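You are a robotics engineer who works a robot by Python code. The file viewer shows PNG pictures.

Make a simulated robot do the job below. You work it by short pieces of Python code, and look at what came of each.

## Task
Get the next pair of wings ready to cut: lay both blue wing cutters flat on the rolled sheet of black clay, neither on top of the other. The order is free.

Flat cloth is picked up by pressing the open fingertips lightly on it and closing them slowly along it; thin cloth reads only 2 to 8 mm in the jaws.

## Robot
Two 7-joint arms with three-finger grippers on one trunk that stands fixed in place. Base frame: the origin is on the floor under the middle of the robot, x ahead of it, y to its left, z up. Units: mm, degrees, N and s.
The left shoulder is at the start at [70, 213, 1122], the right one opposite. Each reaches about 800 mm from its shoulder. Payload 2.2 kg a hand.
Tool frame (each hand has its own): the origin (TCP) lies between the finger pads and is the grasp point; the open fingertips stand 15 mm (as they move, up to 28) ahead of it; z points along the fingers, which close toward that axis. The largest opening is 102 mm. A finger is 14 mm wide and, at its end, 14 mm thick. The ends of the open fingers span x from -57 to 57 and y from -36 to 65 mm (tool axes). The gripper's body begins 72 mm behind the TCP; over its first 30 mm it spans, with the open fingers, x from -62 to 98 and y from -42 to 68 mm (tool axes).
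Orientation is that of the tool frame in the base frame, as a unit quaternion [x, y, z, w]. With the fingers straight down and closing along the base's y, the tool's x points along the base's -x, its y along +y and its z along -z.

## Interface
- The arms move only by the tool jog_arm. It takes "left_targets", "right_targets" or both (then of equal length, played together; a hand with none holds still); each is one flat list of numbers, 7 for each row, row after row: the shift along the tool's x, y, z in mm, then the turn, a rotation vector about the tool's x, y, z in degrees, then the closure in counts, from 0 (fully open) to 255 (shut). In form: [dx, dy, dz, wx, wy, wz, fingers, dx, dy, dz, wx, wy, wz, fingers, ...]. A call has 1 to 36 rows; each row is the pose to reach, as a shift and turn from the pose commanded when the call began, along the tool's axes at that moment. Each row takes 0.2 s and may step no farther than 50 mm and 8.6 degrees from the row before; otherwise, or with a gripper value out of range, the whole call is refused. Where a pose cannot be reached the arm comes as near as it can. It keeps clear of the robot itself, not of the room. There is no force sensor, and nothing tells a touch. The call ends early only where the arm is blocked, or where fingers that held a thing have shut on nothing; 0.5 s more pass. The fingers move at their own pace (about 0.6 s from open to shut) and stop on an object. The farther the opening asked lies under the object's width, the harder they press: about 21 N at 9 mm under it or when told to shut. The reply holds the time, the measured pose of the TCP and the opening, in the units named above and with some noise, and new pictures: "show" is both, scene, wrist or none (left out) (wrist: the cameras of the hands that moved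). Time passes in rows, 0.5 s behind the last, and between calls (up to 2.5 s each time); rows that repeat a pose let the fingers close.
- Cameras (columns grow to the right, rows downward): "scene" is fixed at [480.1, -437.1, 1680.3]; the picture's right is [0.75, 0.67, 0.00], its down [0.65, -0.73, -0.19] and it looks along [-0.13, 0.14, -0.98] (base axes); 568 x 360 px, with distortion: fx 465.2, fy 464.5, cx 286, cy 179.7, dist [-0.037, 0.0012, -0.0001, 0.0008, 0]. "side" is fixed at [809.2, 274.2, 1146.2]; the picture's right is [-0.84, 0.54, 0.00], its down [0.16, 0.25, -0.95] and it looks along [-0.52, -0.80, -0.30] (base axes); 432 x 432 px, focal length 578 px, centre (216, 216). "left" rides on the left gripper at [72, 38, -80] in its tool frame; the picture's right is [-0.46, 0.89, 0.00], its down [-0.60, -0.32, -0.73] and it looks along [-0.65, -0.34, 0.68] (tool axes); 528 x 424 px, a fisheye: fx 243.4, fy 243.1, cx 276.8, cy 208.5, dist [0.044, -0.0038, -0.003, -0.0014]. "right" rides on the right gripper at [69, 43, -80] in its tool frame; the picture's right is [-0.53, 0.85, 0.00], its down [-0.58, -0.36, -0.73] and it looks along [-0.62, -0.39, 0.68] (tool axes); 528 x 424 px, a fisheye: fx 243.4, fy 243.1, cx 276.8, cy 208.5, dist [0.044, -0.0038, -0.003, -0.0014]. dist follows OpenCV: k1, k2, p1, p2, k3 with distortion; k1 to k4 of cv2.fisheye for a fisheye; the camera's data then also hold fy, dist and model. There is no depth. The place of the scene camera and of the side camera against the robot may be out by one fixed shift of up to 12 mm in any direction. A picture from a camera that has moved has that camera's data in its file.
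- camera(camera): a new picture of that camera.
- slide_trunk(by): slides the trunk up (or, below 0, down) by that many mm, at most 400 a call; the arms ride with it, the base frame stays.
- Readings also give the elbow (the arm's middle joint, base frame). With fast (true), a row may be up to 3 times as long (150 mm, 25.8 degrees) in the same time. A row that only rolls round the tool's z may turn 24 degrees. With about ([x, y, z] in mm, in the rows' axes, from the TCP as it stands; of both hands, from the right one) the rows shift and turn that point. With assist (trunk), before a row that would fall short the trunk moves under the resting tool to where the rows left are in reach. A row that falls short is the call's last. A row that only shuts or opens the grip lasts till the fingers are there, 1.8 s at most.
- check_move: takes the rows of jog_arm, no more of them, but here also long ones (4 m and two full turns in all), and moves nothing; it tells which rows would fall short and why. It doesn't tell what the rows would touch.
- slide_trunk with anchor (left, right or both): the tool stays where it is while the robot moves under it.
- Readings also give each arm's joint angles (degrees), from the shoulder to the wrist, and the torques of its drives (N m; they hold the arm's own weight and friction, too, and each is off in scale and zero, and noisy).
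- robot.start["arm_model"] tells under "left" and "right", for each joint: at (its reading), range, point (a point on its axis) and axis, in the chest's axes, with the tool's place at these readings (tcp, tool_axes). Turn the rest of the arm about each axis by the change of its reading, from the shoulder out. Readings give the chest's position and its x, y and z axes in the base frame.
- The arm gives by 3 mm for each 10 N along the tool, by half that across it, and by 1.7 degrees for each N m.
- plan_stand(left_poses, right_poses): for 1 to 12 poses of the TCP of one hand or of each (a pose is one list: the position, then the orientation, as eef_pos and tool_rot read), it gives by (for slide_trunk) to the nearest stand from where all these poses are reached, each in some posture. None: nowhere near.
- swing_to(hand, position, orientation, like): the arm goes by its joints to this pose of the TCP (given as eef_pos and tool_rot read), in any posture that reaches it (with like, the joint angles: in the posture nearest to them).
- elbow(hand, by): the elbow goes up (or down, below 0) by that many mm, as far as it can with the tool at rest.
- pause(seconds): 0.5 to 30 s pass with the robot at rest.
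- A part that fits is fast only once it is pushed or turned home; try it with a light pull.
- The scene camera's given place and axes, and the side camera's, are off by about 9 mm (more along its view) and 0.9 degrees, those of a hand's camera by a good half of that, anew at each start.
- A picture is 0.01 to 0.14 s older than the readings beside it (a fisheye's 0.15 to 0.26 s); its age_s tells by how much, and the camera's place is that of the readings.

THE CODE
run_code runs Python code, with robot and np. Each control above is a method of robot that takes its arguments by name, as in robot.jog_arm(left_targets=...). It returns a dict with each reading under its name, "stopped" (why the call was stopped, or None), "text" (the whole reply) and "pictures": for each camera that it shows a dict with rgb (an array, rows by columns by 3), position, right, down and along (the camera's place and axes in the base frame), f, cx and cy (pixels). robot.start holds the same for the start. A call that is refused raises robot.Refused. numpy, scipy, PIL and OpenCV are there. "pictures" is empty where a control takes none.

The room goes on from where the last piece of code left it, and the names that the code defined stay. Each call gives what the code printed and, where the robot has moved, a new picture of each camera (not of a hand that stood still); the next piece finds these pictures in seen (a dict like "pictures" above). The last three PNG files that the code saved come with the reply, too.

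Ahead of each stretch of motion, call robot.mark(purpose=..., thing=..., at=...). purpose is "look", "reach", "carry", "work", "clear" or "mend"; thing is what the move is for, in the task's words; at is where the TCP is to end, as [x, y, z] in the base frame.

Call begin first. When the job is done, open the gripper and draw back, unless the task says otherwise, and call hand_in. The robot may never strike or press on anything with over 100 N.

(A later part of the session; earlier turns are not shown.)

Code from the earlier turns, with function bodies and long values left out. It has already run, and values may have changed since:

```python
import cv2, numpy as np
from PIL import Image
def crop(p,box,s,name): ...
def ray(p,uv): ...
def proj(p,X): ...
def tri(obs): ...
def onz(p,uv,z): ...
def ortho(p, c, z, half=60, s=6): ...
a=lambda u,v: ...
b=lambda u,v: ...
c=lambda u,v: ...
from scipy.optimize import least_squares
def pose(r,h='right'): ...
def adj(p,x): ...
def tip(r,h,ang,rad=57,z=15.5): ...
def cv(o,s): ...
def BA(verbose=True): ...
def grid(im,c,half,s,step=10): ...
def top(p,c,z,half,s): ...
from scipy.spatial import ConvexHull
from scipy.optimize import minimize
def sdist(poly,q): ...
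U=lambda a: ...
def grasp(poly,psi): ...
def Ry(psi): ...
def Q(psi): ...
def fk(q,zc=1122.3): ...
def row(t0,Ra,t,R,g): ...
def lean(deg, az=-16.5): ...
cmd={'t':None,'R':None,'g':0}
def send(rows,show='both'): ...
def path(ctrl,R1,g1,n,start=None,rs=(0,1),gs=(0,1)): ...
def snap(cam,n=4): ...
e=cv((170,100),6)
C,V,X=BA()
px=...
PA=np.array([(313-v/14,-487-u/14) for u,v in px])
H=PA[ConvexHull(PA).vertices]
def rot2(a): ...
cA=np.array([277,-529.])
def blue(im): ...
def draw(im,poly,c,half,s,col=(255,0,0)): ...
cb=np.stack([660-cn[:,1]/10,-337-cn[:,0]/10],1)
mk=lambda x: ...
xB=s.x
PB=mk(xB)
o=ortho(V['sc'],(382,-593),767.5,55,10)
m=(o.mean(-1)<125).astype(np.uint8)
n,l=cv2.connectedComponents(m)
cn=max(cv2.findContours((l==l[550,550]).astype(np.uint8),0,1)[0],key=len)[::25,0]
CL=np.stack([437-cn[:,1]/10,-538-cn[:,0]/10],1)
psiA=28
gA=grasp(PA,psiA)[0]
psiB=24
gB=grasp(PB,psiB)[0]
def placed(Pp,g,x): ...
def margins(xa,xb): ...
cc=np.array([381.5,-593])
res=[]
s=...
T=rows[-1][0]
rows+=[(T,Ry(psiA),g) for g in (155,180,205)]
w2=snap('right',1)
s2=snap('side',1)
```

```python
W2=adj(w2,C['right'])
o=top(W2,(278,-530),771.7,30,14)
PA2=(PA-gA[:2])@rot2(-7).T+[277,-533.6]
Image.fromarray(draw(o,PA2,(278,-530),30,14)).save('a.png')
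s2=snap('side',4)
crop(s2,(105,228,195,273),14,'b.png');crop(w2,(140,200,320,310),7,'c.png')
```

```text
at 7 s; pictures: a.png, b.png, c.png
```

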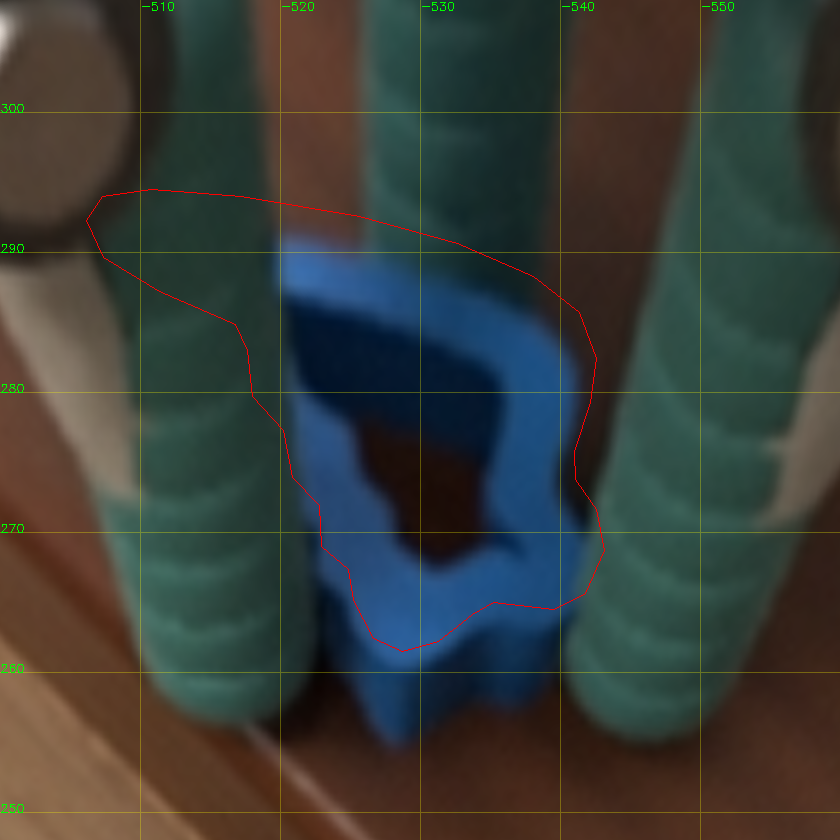

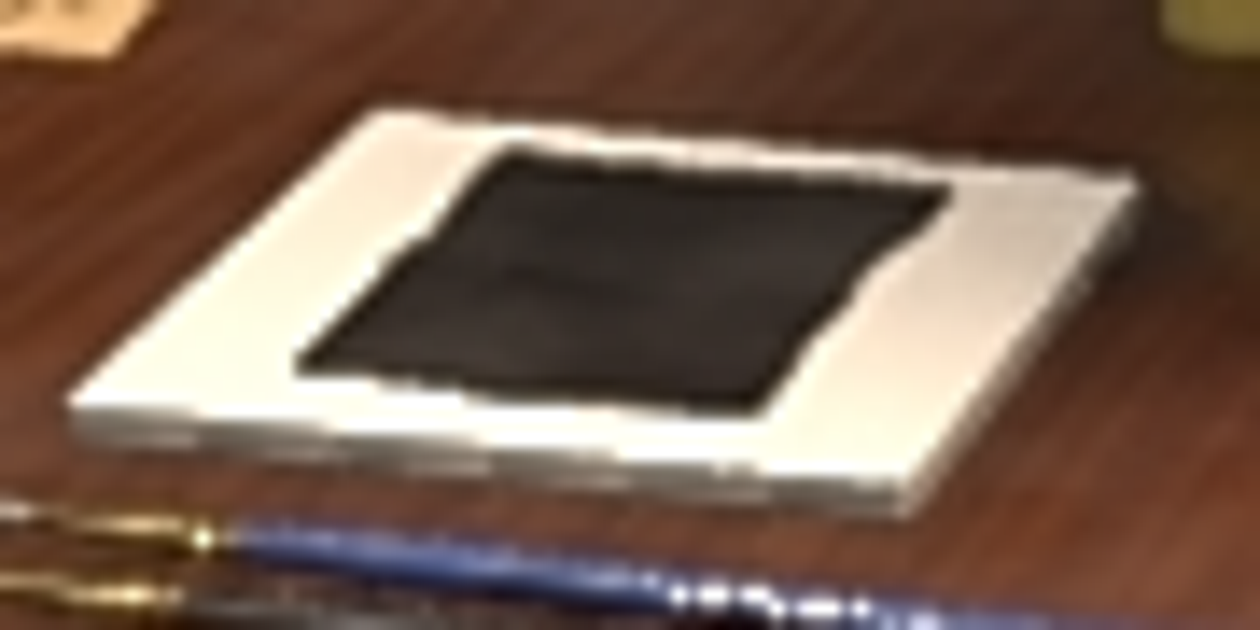

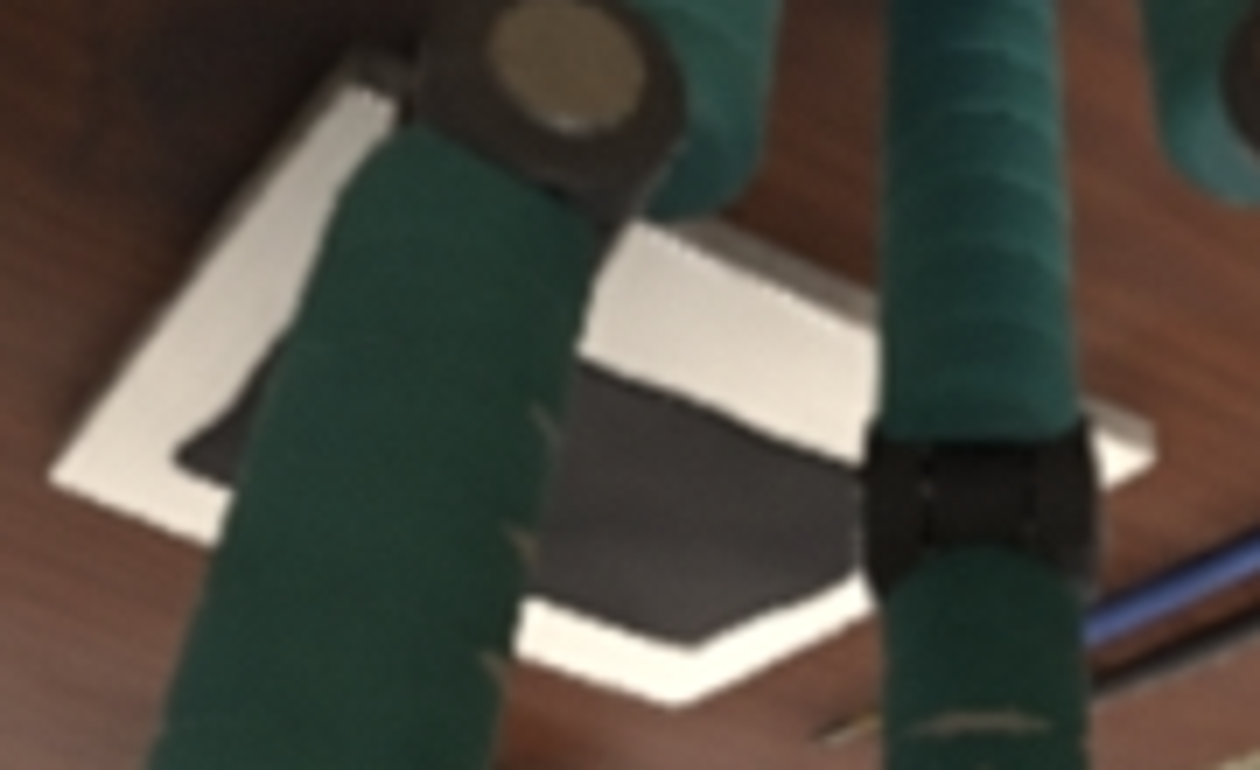

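```python
TA=np.array([377.2,-612.0,800.0])
robot.mark(purpose='carry',thing='blue wing cutter onto the sheet of black clay',at=TA.tolist())
t=cmd['t']
rows=path([t+[0,0,45],t+[0,0,55],TA+[0,0,50],TA+[0,0,25],TA],Ry(102),205,18,rs=(.08,.9))
r3=send(rows)
w3=snap('right',1);s3=snap('side',2);W3=adj(w3,C['right'])
crop(w3,(170,80,390,260),5,'a.png');crop(s3,(105,213,195,273),14,'b.png')
Image.fromarray(draw(top(W3,cc,767.7,80,6),CL,cc,80,6)).save('c.png')
```

```text
stop None pos [ 377.1 -611.7  801.9] err [-0.1  0.3  1.9] rot err [ 0.03 -0.32 -0.14] w 22.7 q [35.2, 84.5, -30.2, 71.9, 84.2, -93.1, -117.1] chest [-0.4, -0.4, 1022.3] elbow [115.4, -512.5, 1000.9] tq [6.44, 11.29, 4.76, 1.64, -0.33, -0.17, 0.05]
['stopped', 'text', 'taken', 'pictures'] [[348.2, -688.5, 883.1]]
at 11 s; pictures: scene, right, side, a.png, b.png, c.png
```

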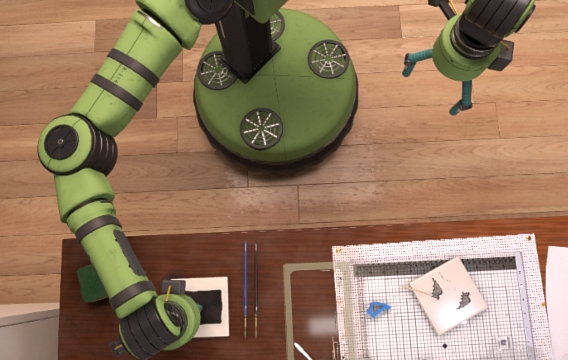

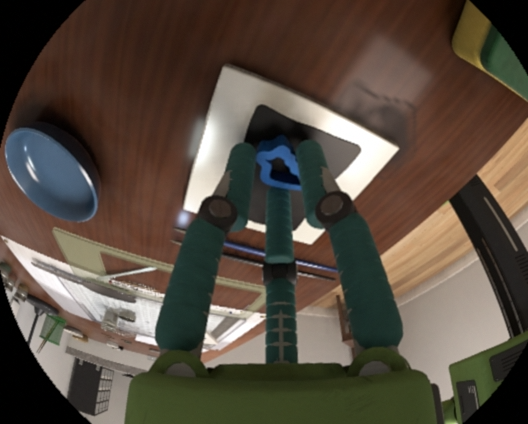

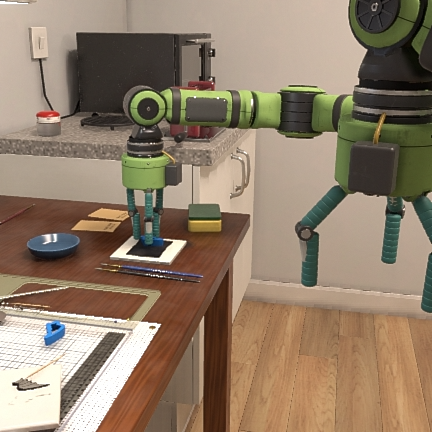

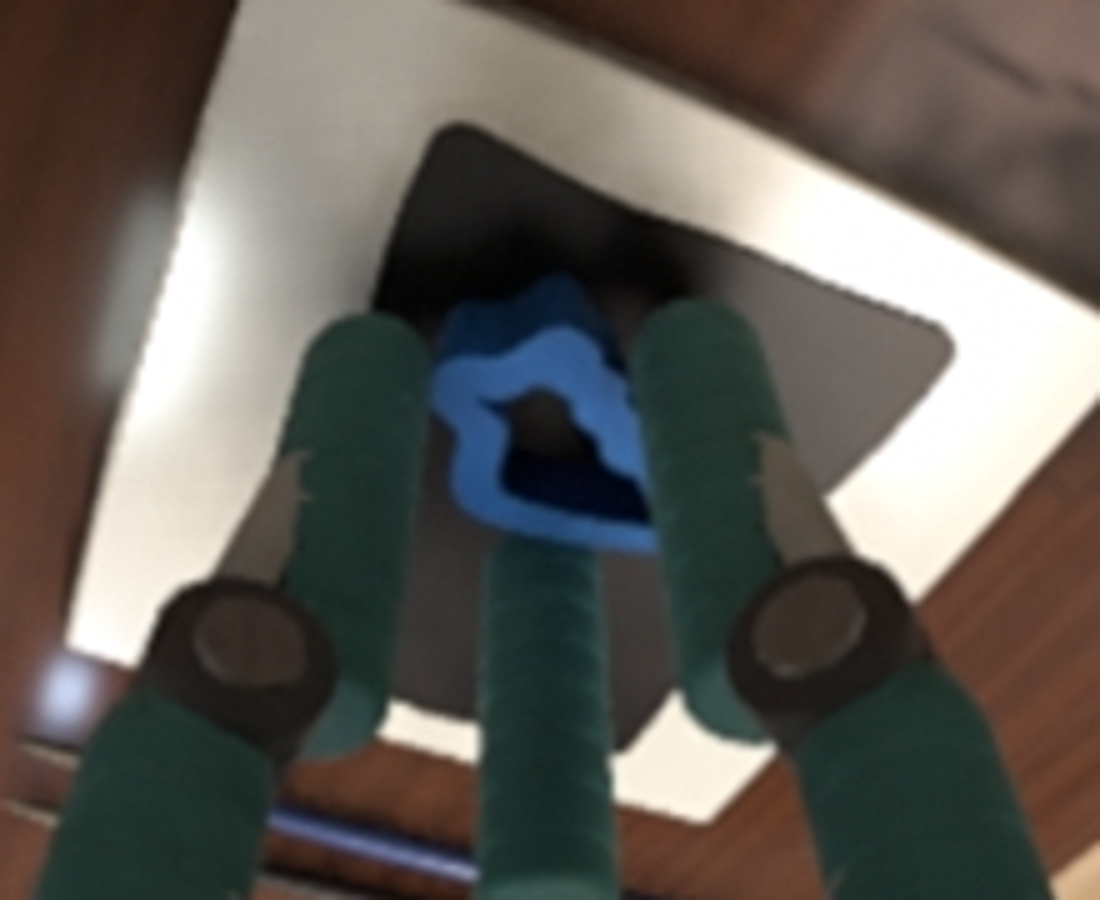

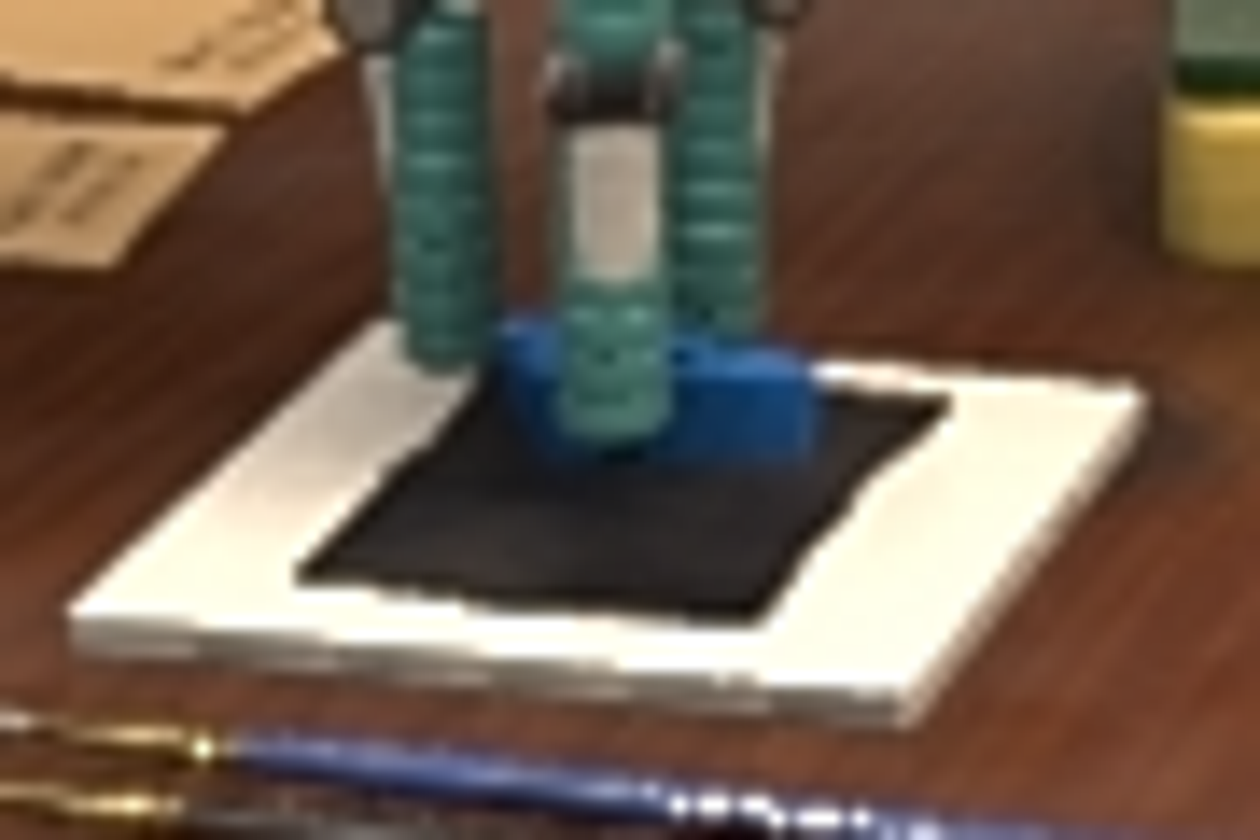

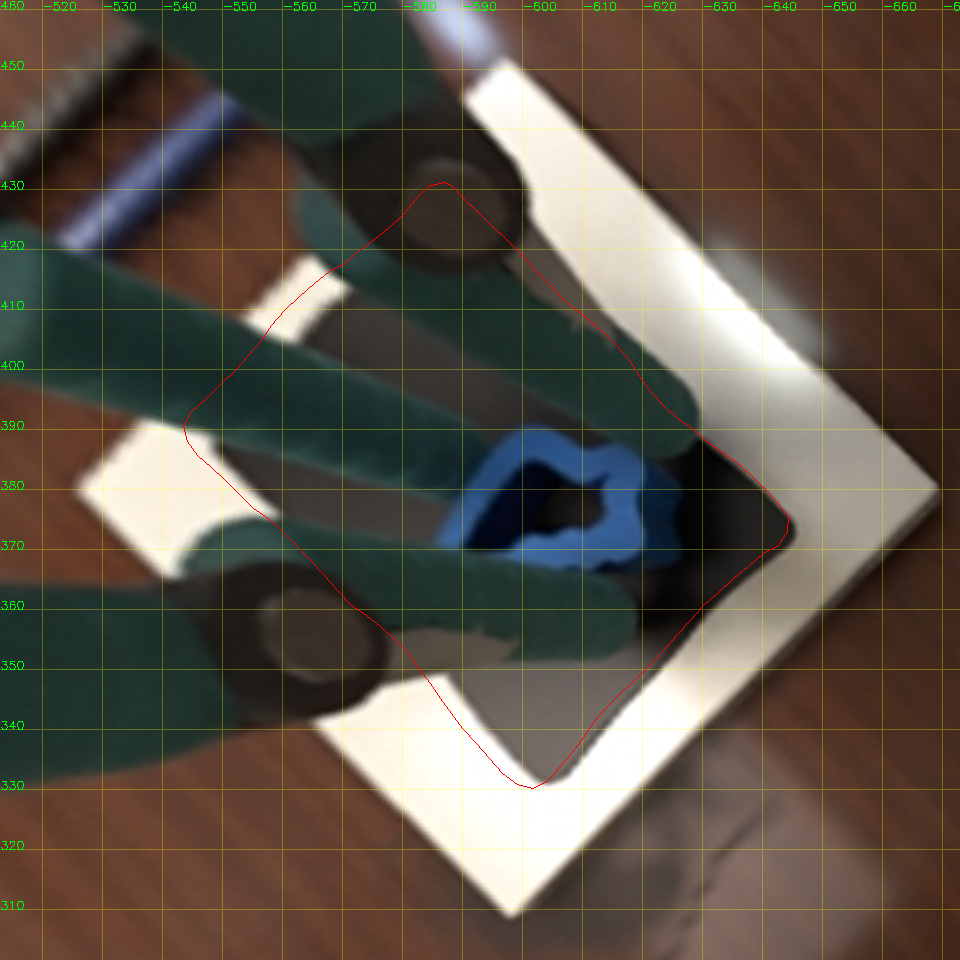

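```python
w3=snap('right',1);print(w3['age_s']);W3=adj(w3,C['right'])
crop(w3,(170,50,410,260),5,'a.png')
Image.fromarray(np.hstack([top(W,cc,765.2,90,4) for W in (W2,W3)])).save('c.png')
```

```text
['stopped', 'text', 'taken', 'pictures'] [[348.2, -688.5, 883.1]]
0.215
at 11 s; pictures: a.png, c.png
```

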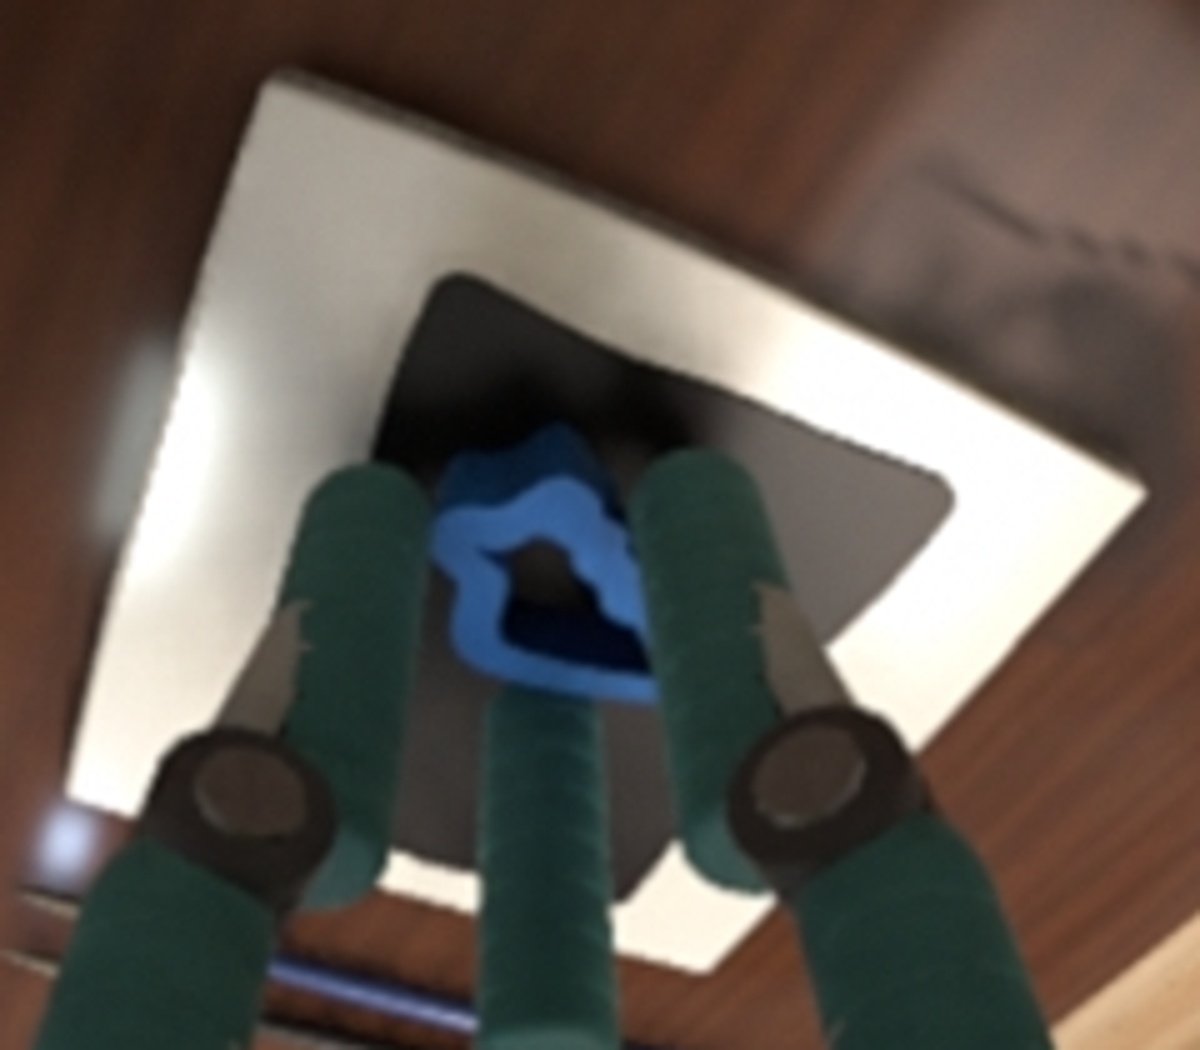

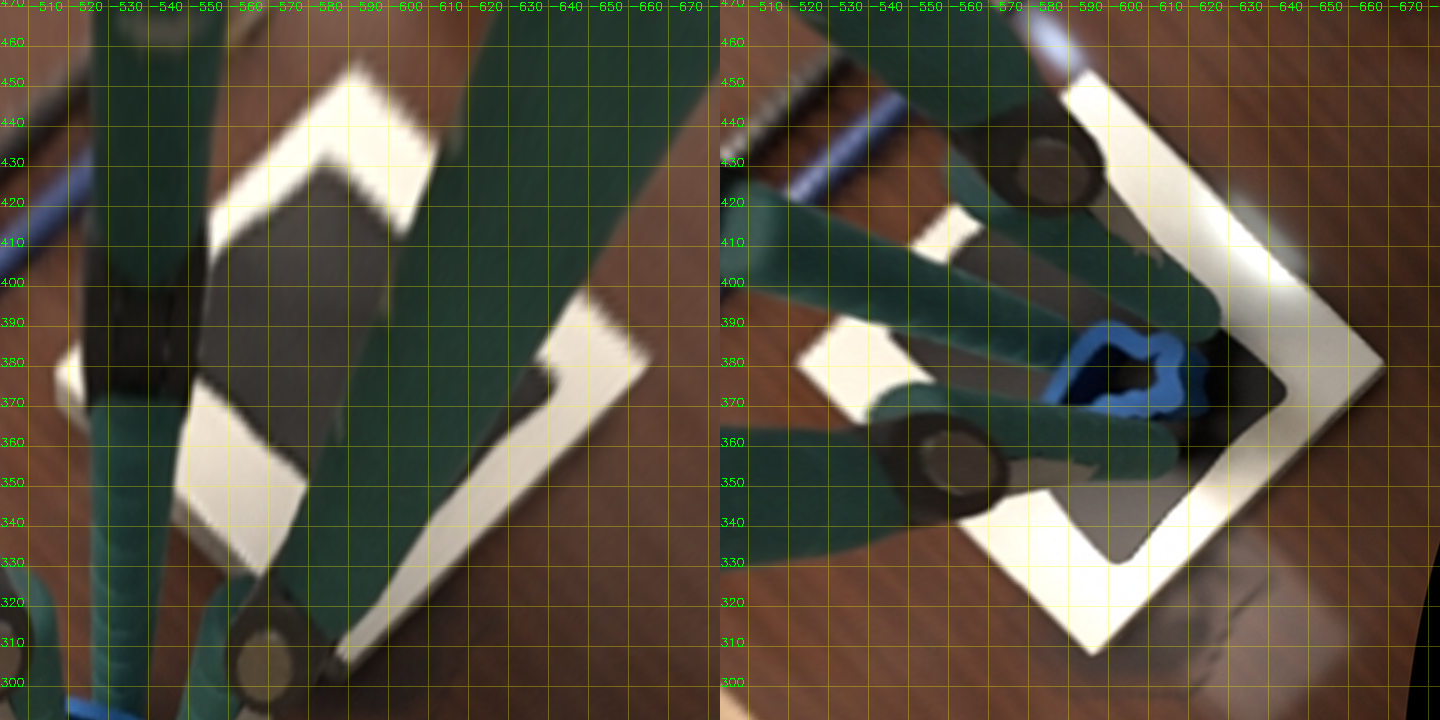

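```python
TA=cmd['t']+[0,0,-3.5]
robot.mark(purpose='carry',thing='blue wing cutter onto the sheet of black clay',at=TA.tolist())
r4=send([(TA+[0,0,1],cmd['R'],205),(TA,cmd['R'],205)])
robot.mark(purpose='clear',thing='blue wing cutter on the clay',at=(TA+[0,0,36]).tolist())
R_=cmd['R']
r5=send([(TA,R_,180),(TA,R_,150)]+path([TA+[0,0,36]],R_,120,4,start=(TA,R_,150)))
w5=snap('right',1);W5=adj(w5,C['right']);s5=snap('side',2)
crop(r4['pictures']['right'],(170,80,390,260),5,'a.png');crop(s5,(105,213,195,273),14,'b.png')
Image.fromarray(np.hstack([draw(top(W5,cc,z,80,5),CL,cc,80,5) for z in (765,777)])).save('c.png')
```

```text
stop None pos [ 377.  -611.7  801.8] err [-0.2  0.3  5.3] rot err [-0.2  -0.43 -0.14] w 22.7 q [35.0, 84.5, -30.2, 71.9, 84.1, -92.9, -117.1] chest [-0.7, 0.9, 1022.8] elbow [115.4, -512.5, 1000.9] tq [4.09, 10.32, 3.43, 1.66, -0.04, 0.12, 0.05]
stop None pos [ 377.2 -612.3  832.7] err [ 0.  -0.3  0.2] rot err [ 0.18 -0.14  0.02] w 52.2 q [39.9, 83.7, -28.1, 71.6, 81.7, -99.8, -117.5] chest [1.0, -0.1, 1022.9] elbow [119.0, -511.4, 1001.2] tq [8.19, 11.83, 5.93, 2.17, -0.13, -0.05, 0.01]
['stopped', 'text', 'taken', 'pictures'] [[349.2, -686.7, 913.7]]
at 14 s; pictures: scene, right, side, a.png, b.png, c.png
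```

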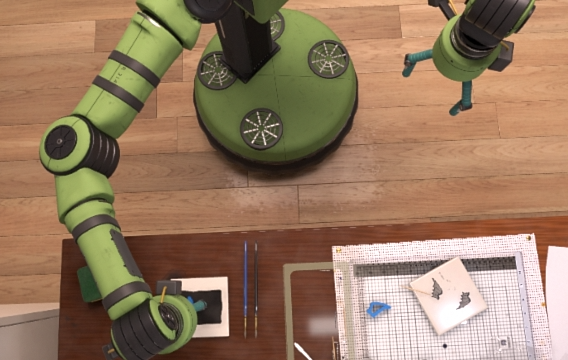

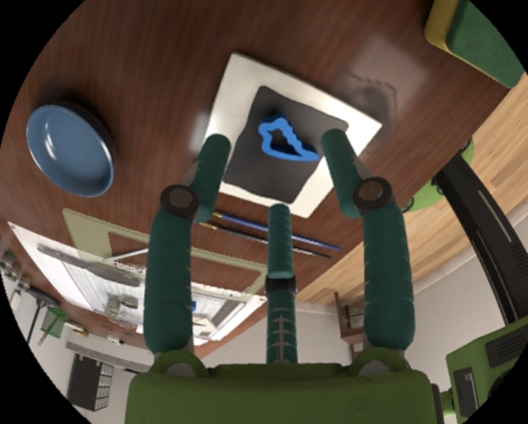

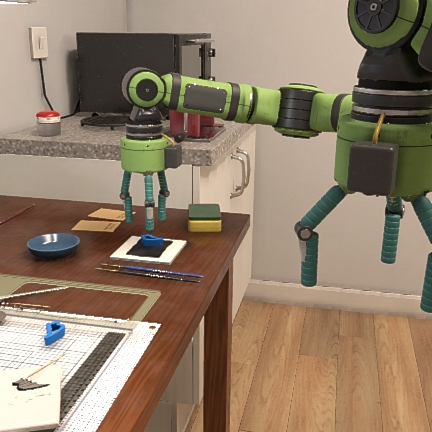

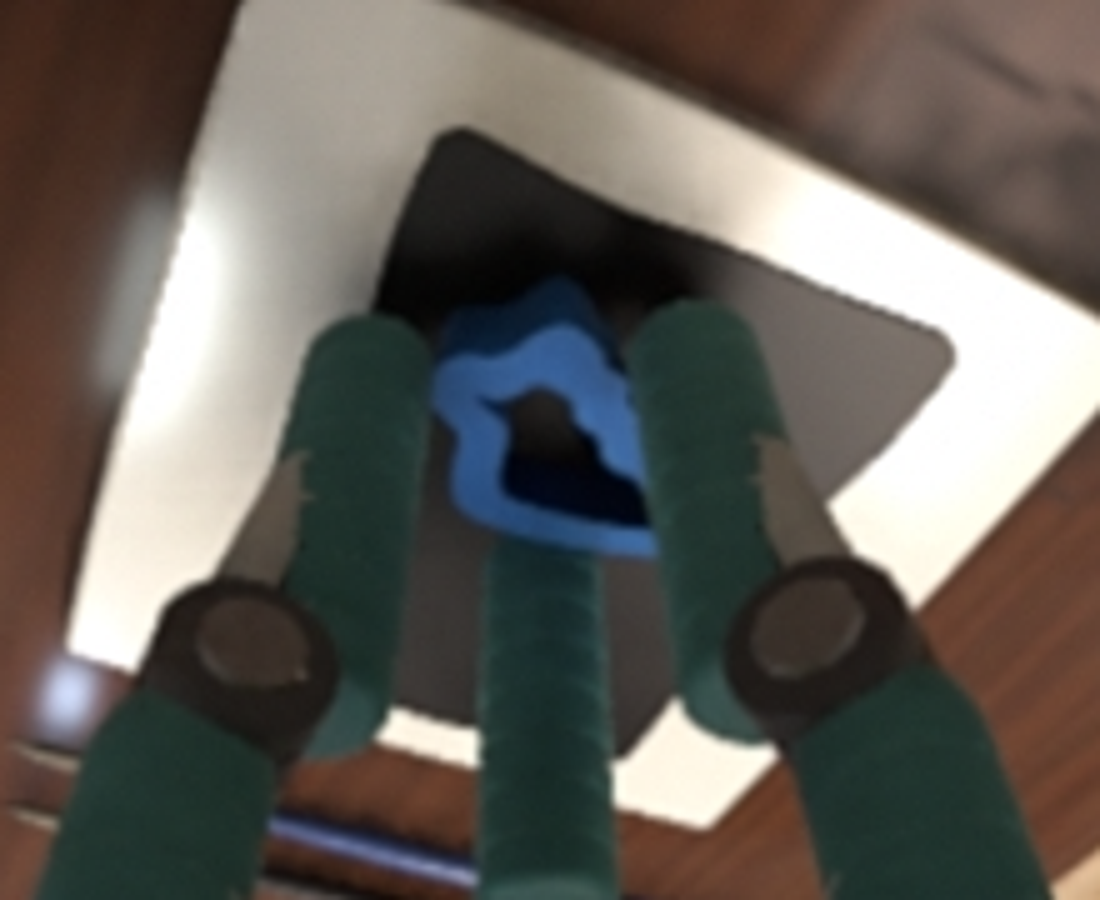

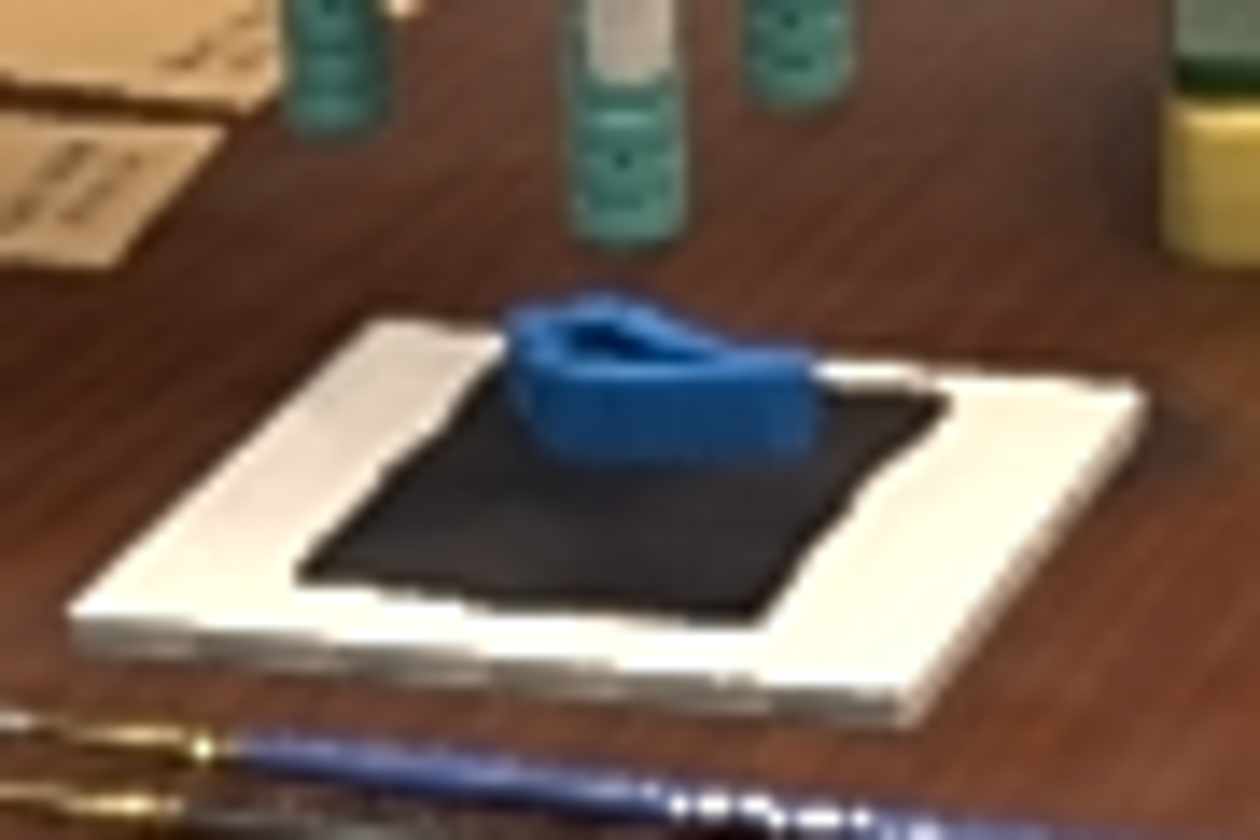

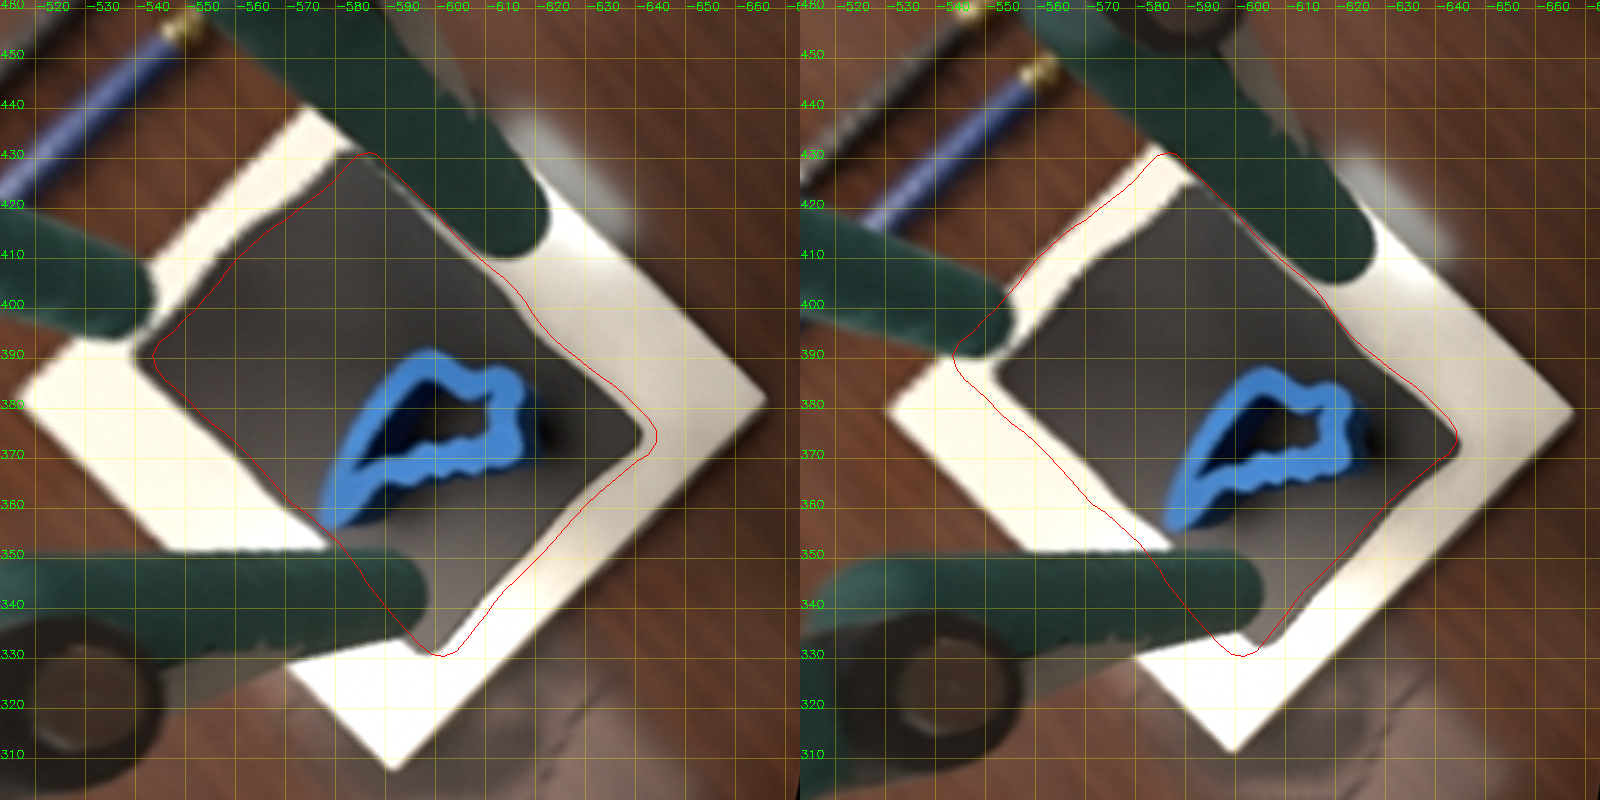

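```python
print('jar',onz(V['r0'],c(1075,718),765),onz(V['r0'],c(1082,790),765),'spatula',onz(V['r0'],c(930,680),765))
psiB=20;gB=grasp(PB,psiB)[0];print(gB)
TB=np.r_[gB[:2],828]
rows=path([(cmd['t']+TB)/2+[0,0,25],TB],Ry(psiB),115,16)
fl=[]
for t,R,g in rows+[(TB-[0,0,33],Ry(psiB),115)]: fl+=row(cmd['t'],cmd['R'],t,R,g)
chk=robot.check_move(right_targets=[float(x) for x in fl])['text'];print(chk)
if 'every row' in chk:
    robot.mark(purpose='reach',thing='blue wing cutter on the grid mat',at=[float(TB[0]),float(TB[1]),797.])
    r6=send(rows)
    w6=snap('right',1);W6=adj(w6,C['right']);s6=snap('side',2)
    crop(w6,(170,100,380,290),6,'a.png');crop(s6,(0,260,120,360),10,'b.png')
    Image.fromarray(draw(top(W6,(625,-372),777,35,14),PB,(625,-372),35,14)).save('c.png')
```

```text
jar [ 770.93382633 -395.50515053  765.        ] [ 871.72177061 -416.58132675  765.        ] spatula [ 680.80921487 -452.06057596  765.        ]
[ 620.5649153  -376.98551874   19.67308212]
every row is in reach
stop None pos [ 620.3 -378.2  827.8] err [-0.3 -1.2 -0.2] rot err [-0.11 -0.02  0.04] w 52.2 q [81.8, 27.9, -47.9, 30.6, 52.7, -101.9, -24.0] chest [1.4, -0.6, 1022.4] elbow [347.0, -336.4, 1002.9] tq [18.1, 1.44, 2.75, 5.15, -0.02, -0.06, 0.02]
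['stopped', 'text', 'taken', 'pictures'] [[541.9, -359.4, 909.7]]
at 17 s; pictures: scene, right, side, a.png, b.png, c.png
```

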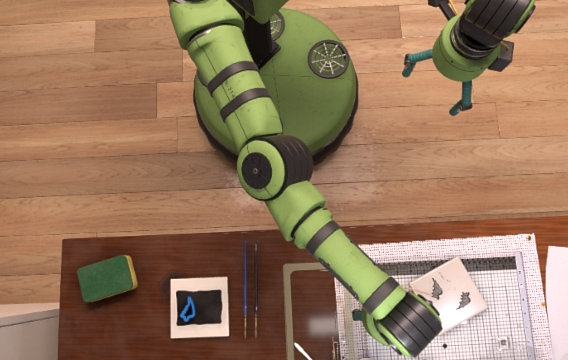

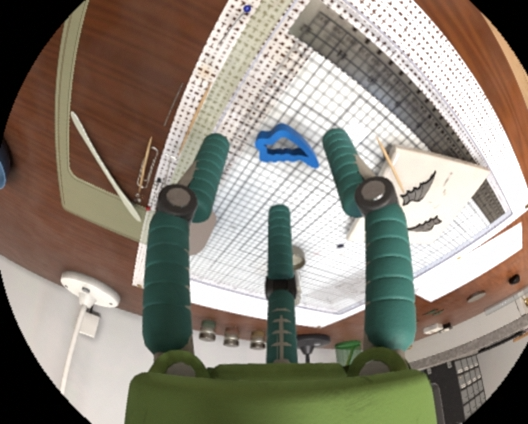

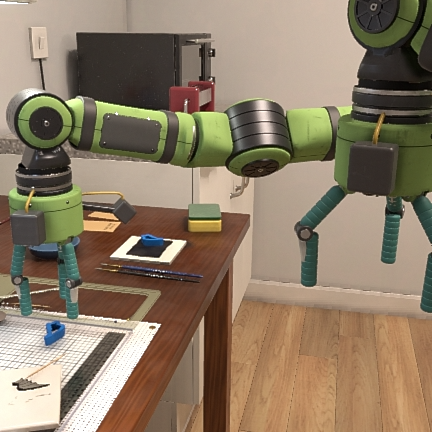

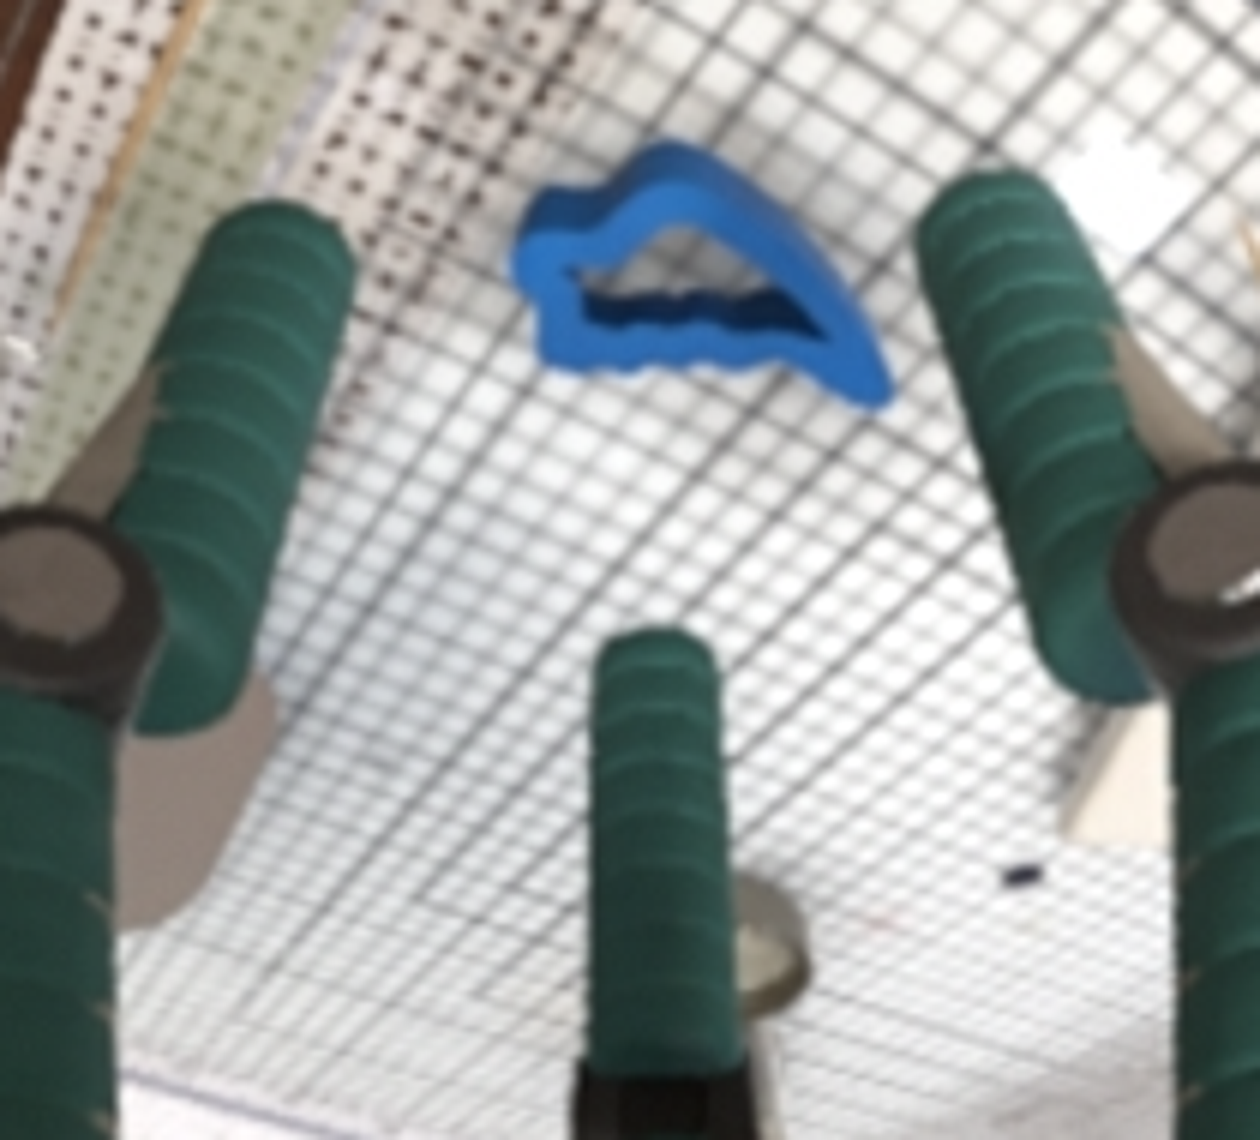

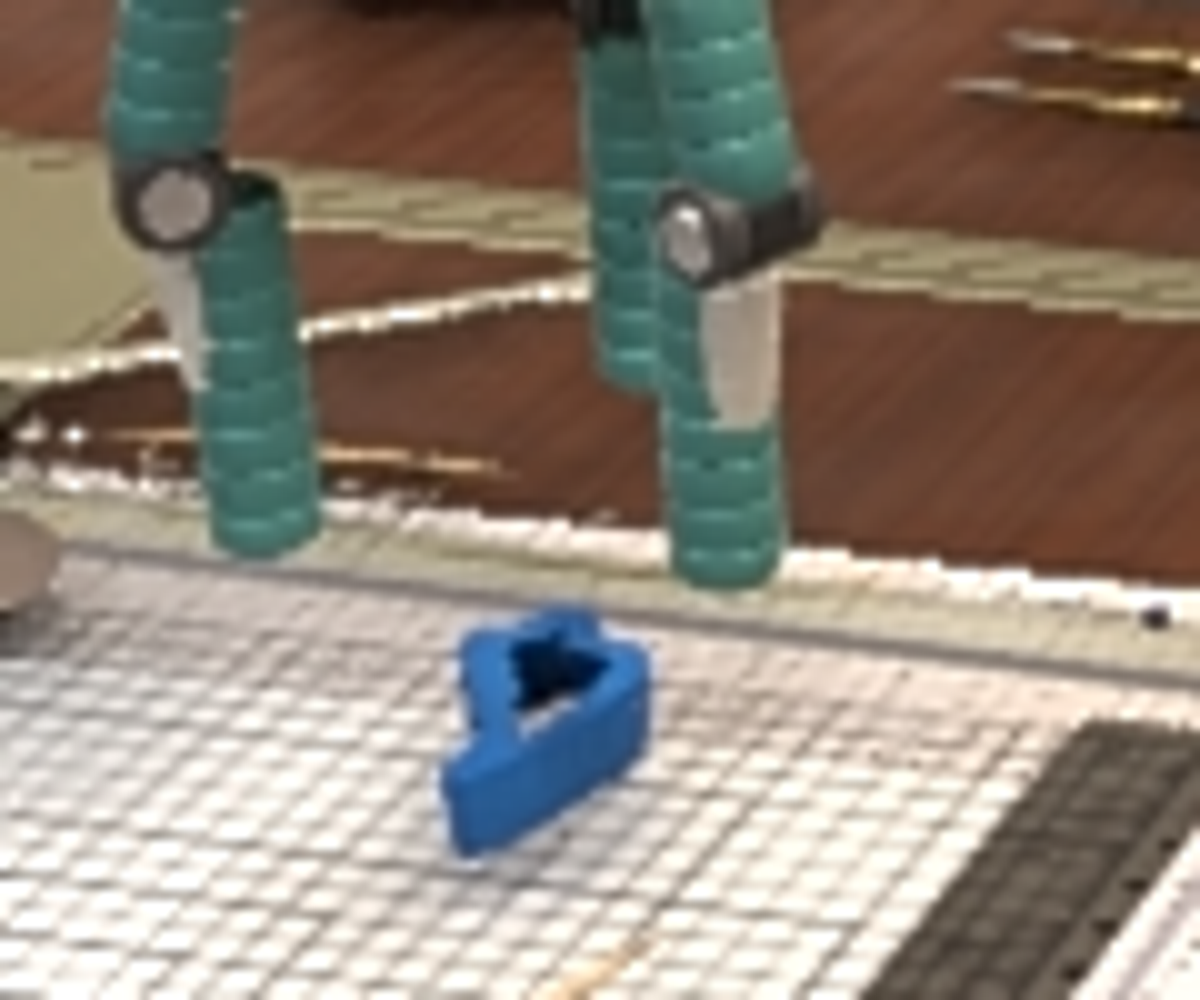

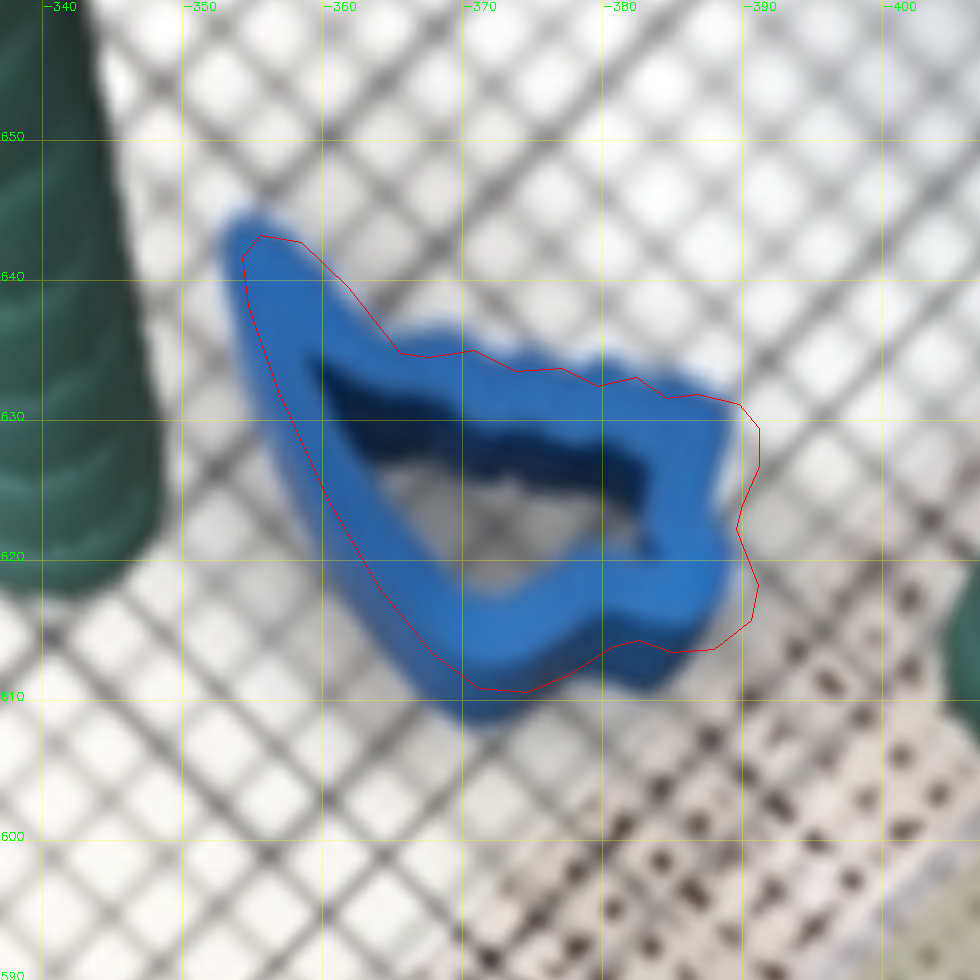

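```python
g_=cv((0,260),10)
off=np.array([proj(V['sd'],tip(r6,'right',an,33.2,26))[0]-g_(*uv) for an,uv in((210,(266,538)),(330,(645,373)),(90,(726,572)))]);print(off.round(1));off=off.mean(0)
for nm,us,uw in(('tip',(462,768),(874,393)),('in',(520,712),(830,340)),('bump',(568,622),(543,262))):
    print(nm,tri([(V['sd'],np.array(g_(*us))+off),(W6,e(*uw))]))
sc6=snap('scene',4);SC=adj(sc6,C['scene'])
o=ortho(SC,cc,780,55,10);cn=max(cv2.findContours(blue(o).astype(np.uint8),0,1)[0],key=len)[::6,0]
ca=np.stack([cc[0]+55-cn[:,1]/10,cc[1]+55-cn[:,0]/10],1)
s=least_squares(lambda x:sdist(placed(PA,gA,x),ca)[0],[377,-612,67]);xa=s.x;print(xa,np.std(s.fun),np.mean(s.fun))
for rb in (50,60,70,80):
    def f(x):
        m=margins(xa,np.r_[x,rb])[1:]+[0,0,2];return np.log(np.exp(-2*m).sum())/2
    s=minimize(lambda x:f(x+[398,-584]),[0,0],method='Nelder-Mead',options=dict(initial_simplex=[[0,0],[3,0],[0,3]]));print(rb,(s.x+[398,-584]).round(1),margins(xa,np.r_[s.x+[398,-584],rb]).round(1))
Image.fromarray(draw(o,placed(PA,gA,xa),cc,55,10)).save('a.png')
```

```text
[[ 1.1 -0.5]
 [ 0.5  0.1]
 [-0.4 -0.6]]
tip (array([ 640.2, -355.1,  779.7]), [array([-0.1, -0.1]), array([ 0.1, -0.1])])
in (array([ 631. , -359.1,  782.6]), [array([0.3, 0.1]), array([-0.2,  0.7])])
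bump (array([ 617.2, -385.2,  779.5]), [array([-0.1, -0.1]), array([ 0.1, -0.2])])
[ 377.26858989 -612.98905427   65.74807124] 0.3463785419069228 0.8539951582638468
50 [ 395.9 -588.7] [7.7 8.  8.4 6.1]
60 [ 397.5 -584.6] [ 7.7  8.1 12.   6.2]
70 [ 399.7 -583. ] [ 7.7  6.4 14.1  4.5]
80 [ 400.1 -581.4] [ 7.7  4.3 15.4  2.4]
at 17 s; pictures: a.png
```

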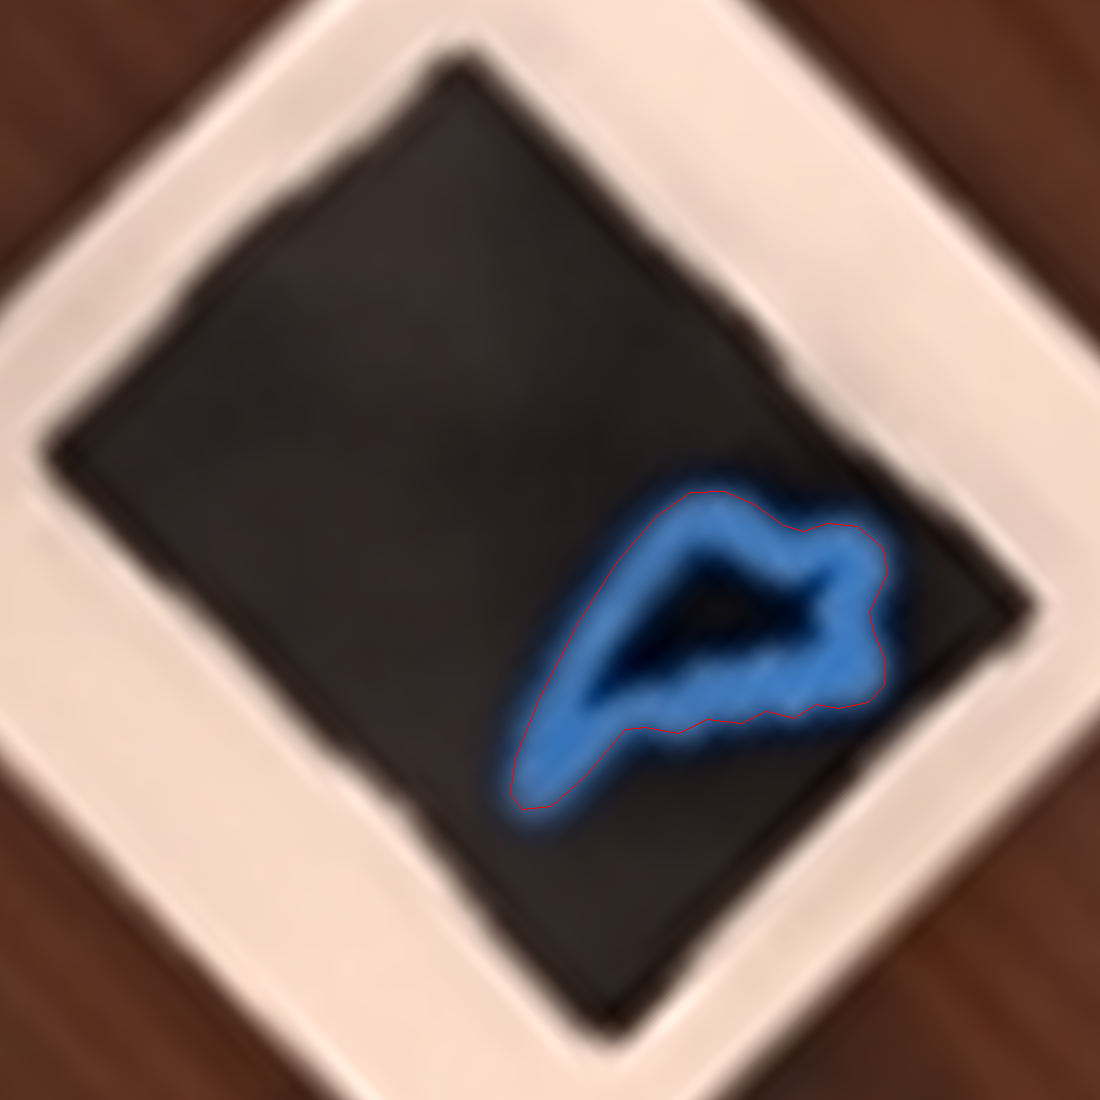

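```python
T=np.array([621.3,-374.4,798.5])
robot.mark(purpose='reach',thing='blue wing cutter on the grid mat',at=T.tolist())
rows=path([T+[0,0,18],T],Ry(psiB),130,5)+[(T,Ry(psiB),g) for g in (155,180,205)]
r7=send(rows)
w7=snap('right',1);W7=adj(w7,C['right']);s7=snap('side',2)
crop(w7,(200,120,360,250),7,'a.png');crop(s7,(0,260,120,360),10,'b.png')
Image.fromarray(draw(top(W7,(625,-372),779,30,14),placed(PB,gB,np.r_[pose(r7)[0][:2],0]),(625,-372),30,14)).save('c.png')
```

```text
stop None pos [ 620.7 -374.3  798.9] err [-0.6  0.1  0.4] rot err [-0.11 -0.02  0.04] w 21.9 q [78.9, 27.2, -47.6, 29.9, 52.3, -98.7, -24.0] chest [1.4, -0.5, 1022.4] elbow [346.6, -329.3, 984.3] tq [18.57, 1.43, 2.43, 4.91, -0.08, -0.01, -0.02]
['stopped', 'text', 'taken', 'pictures'] [[543.1, -357.0, 879.8]]
at 20 s; pictures: scene, right, side, a.png, b.png, c.png
```

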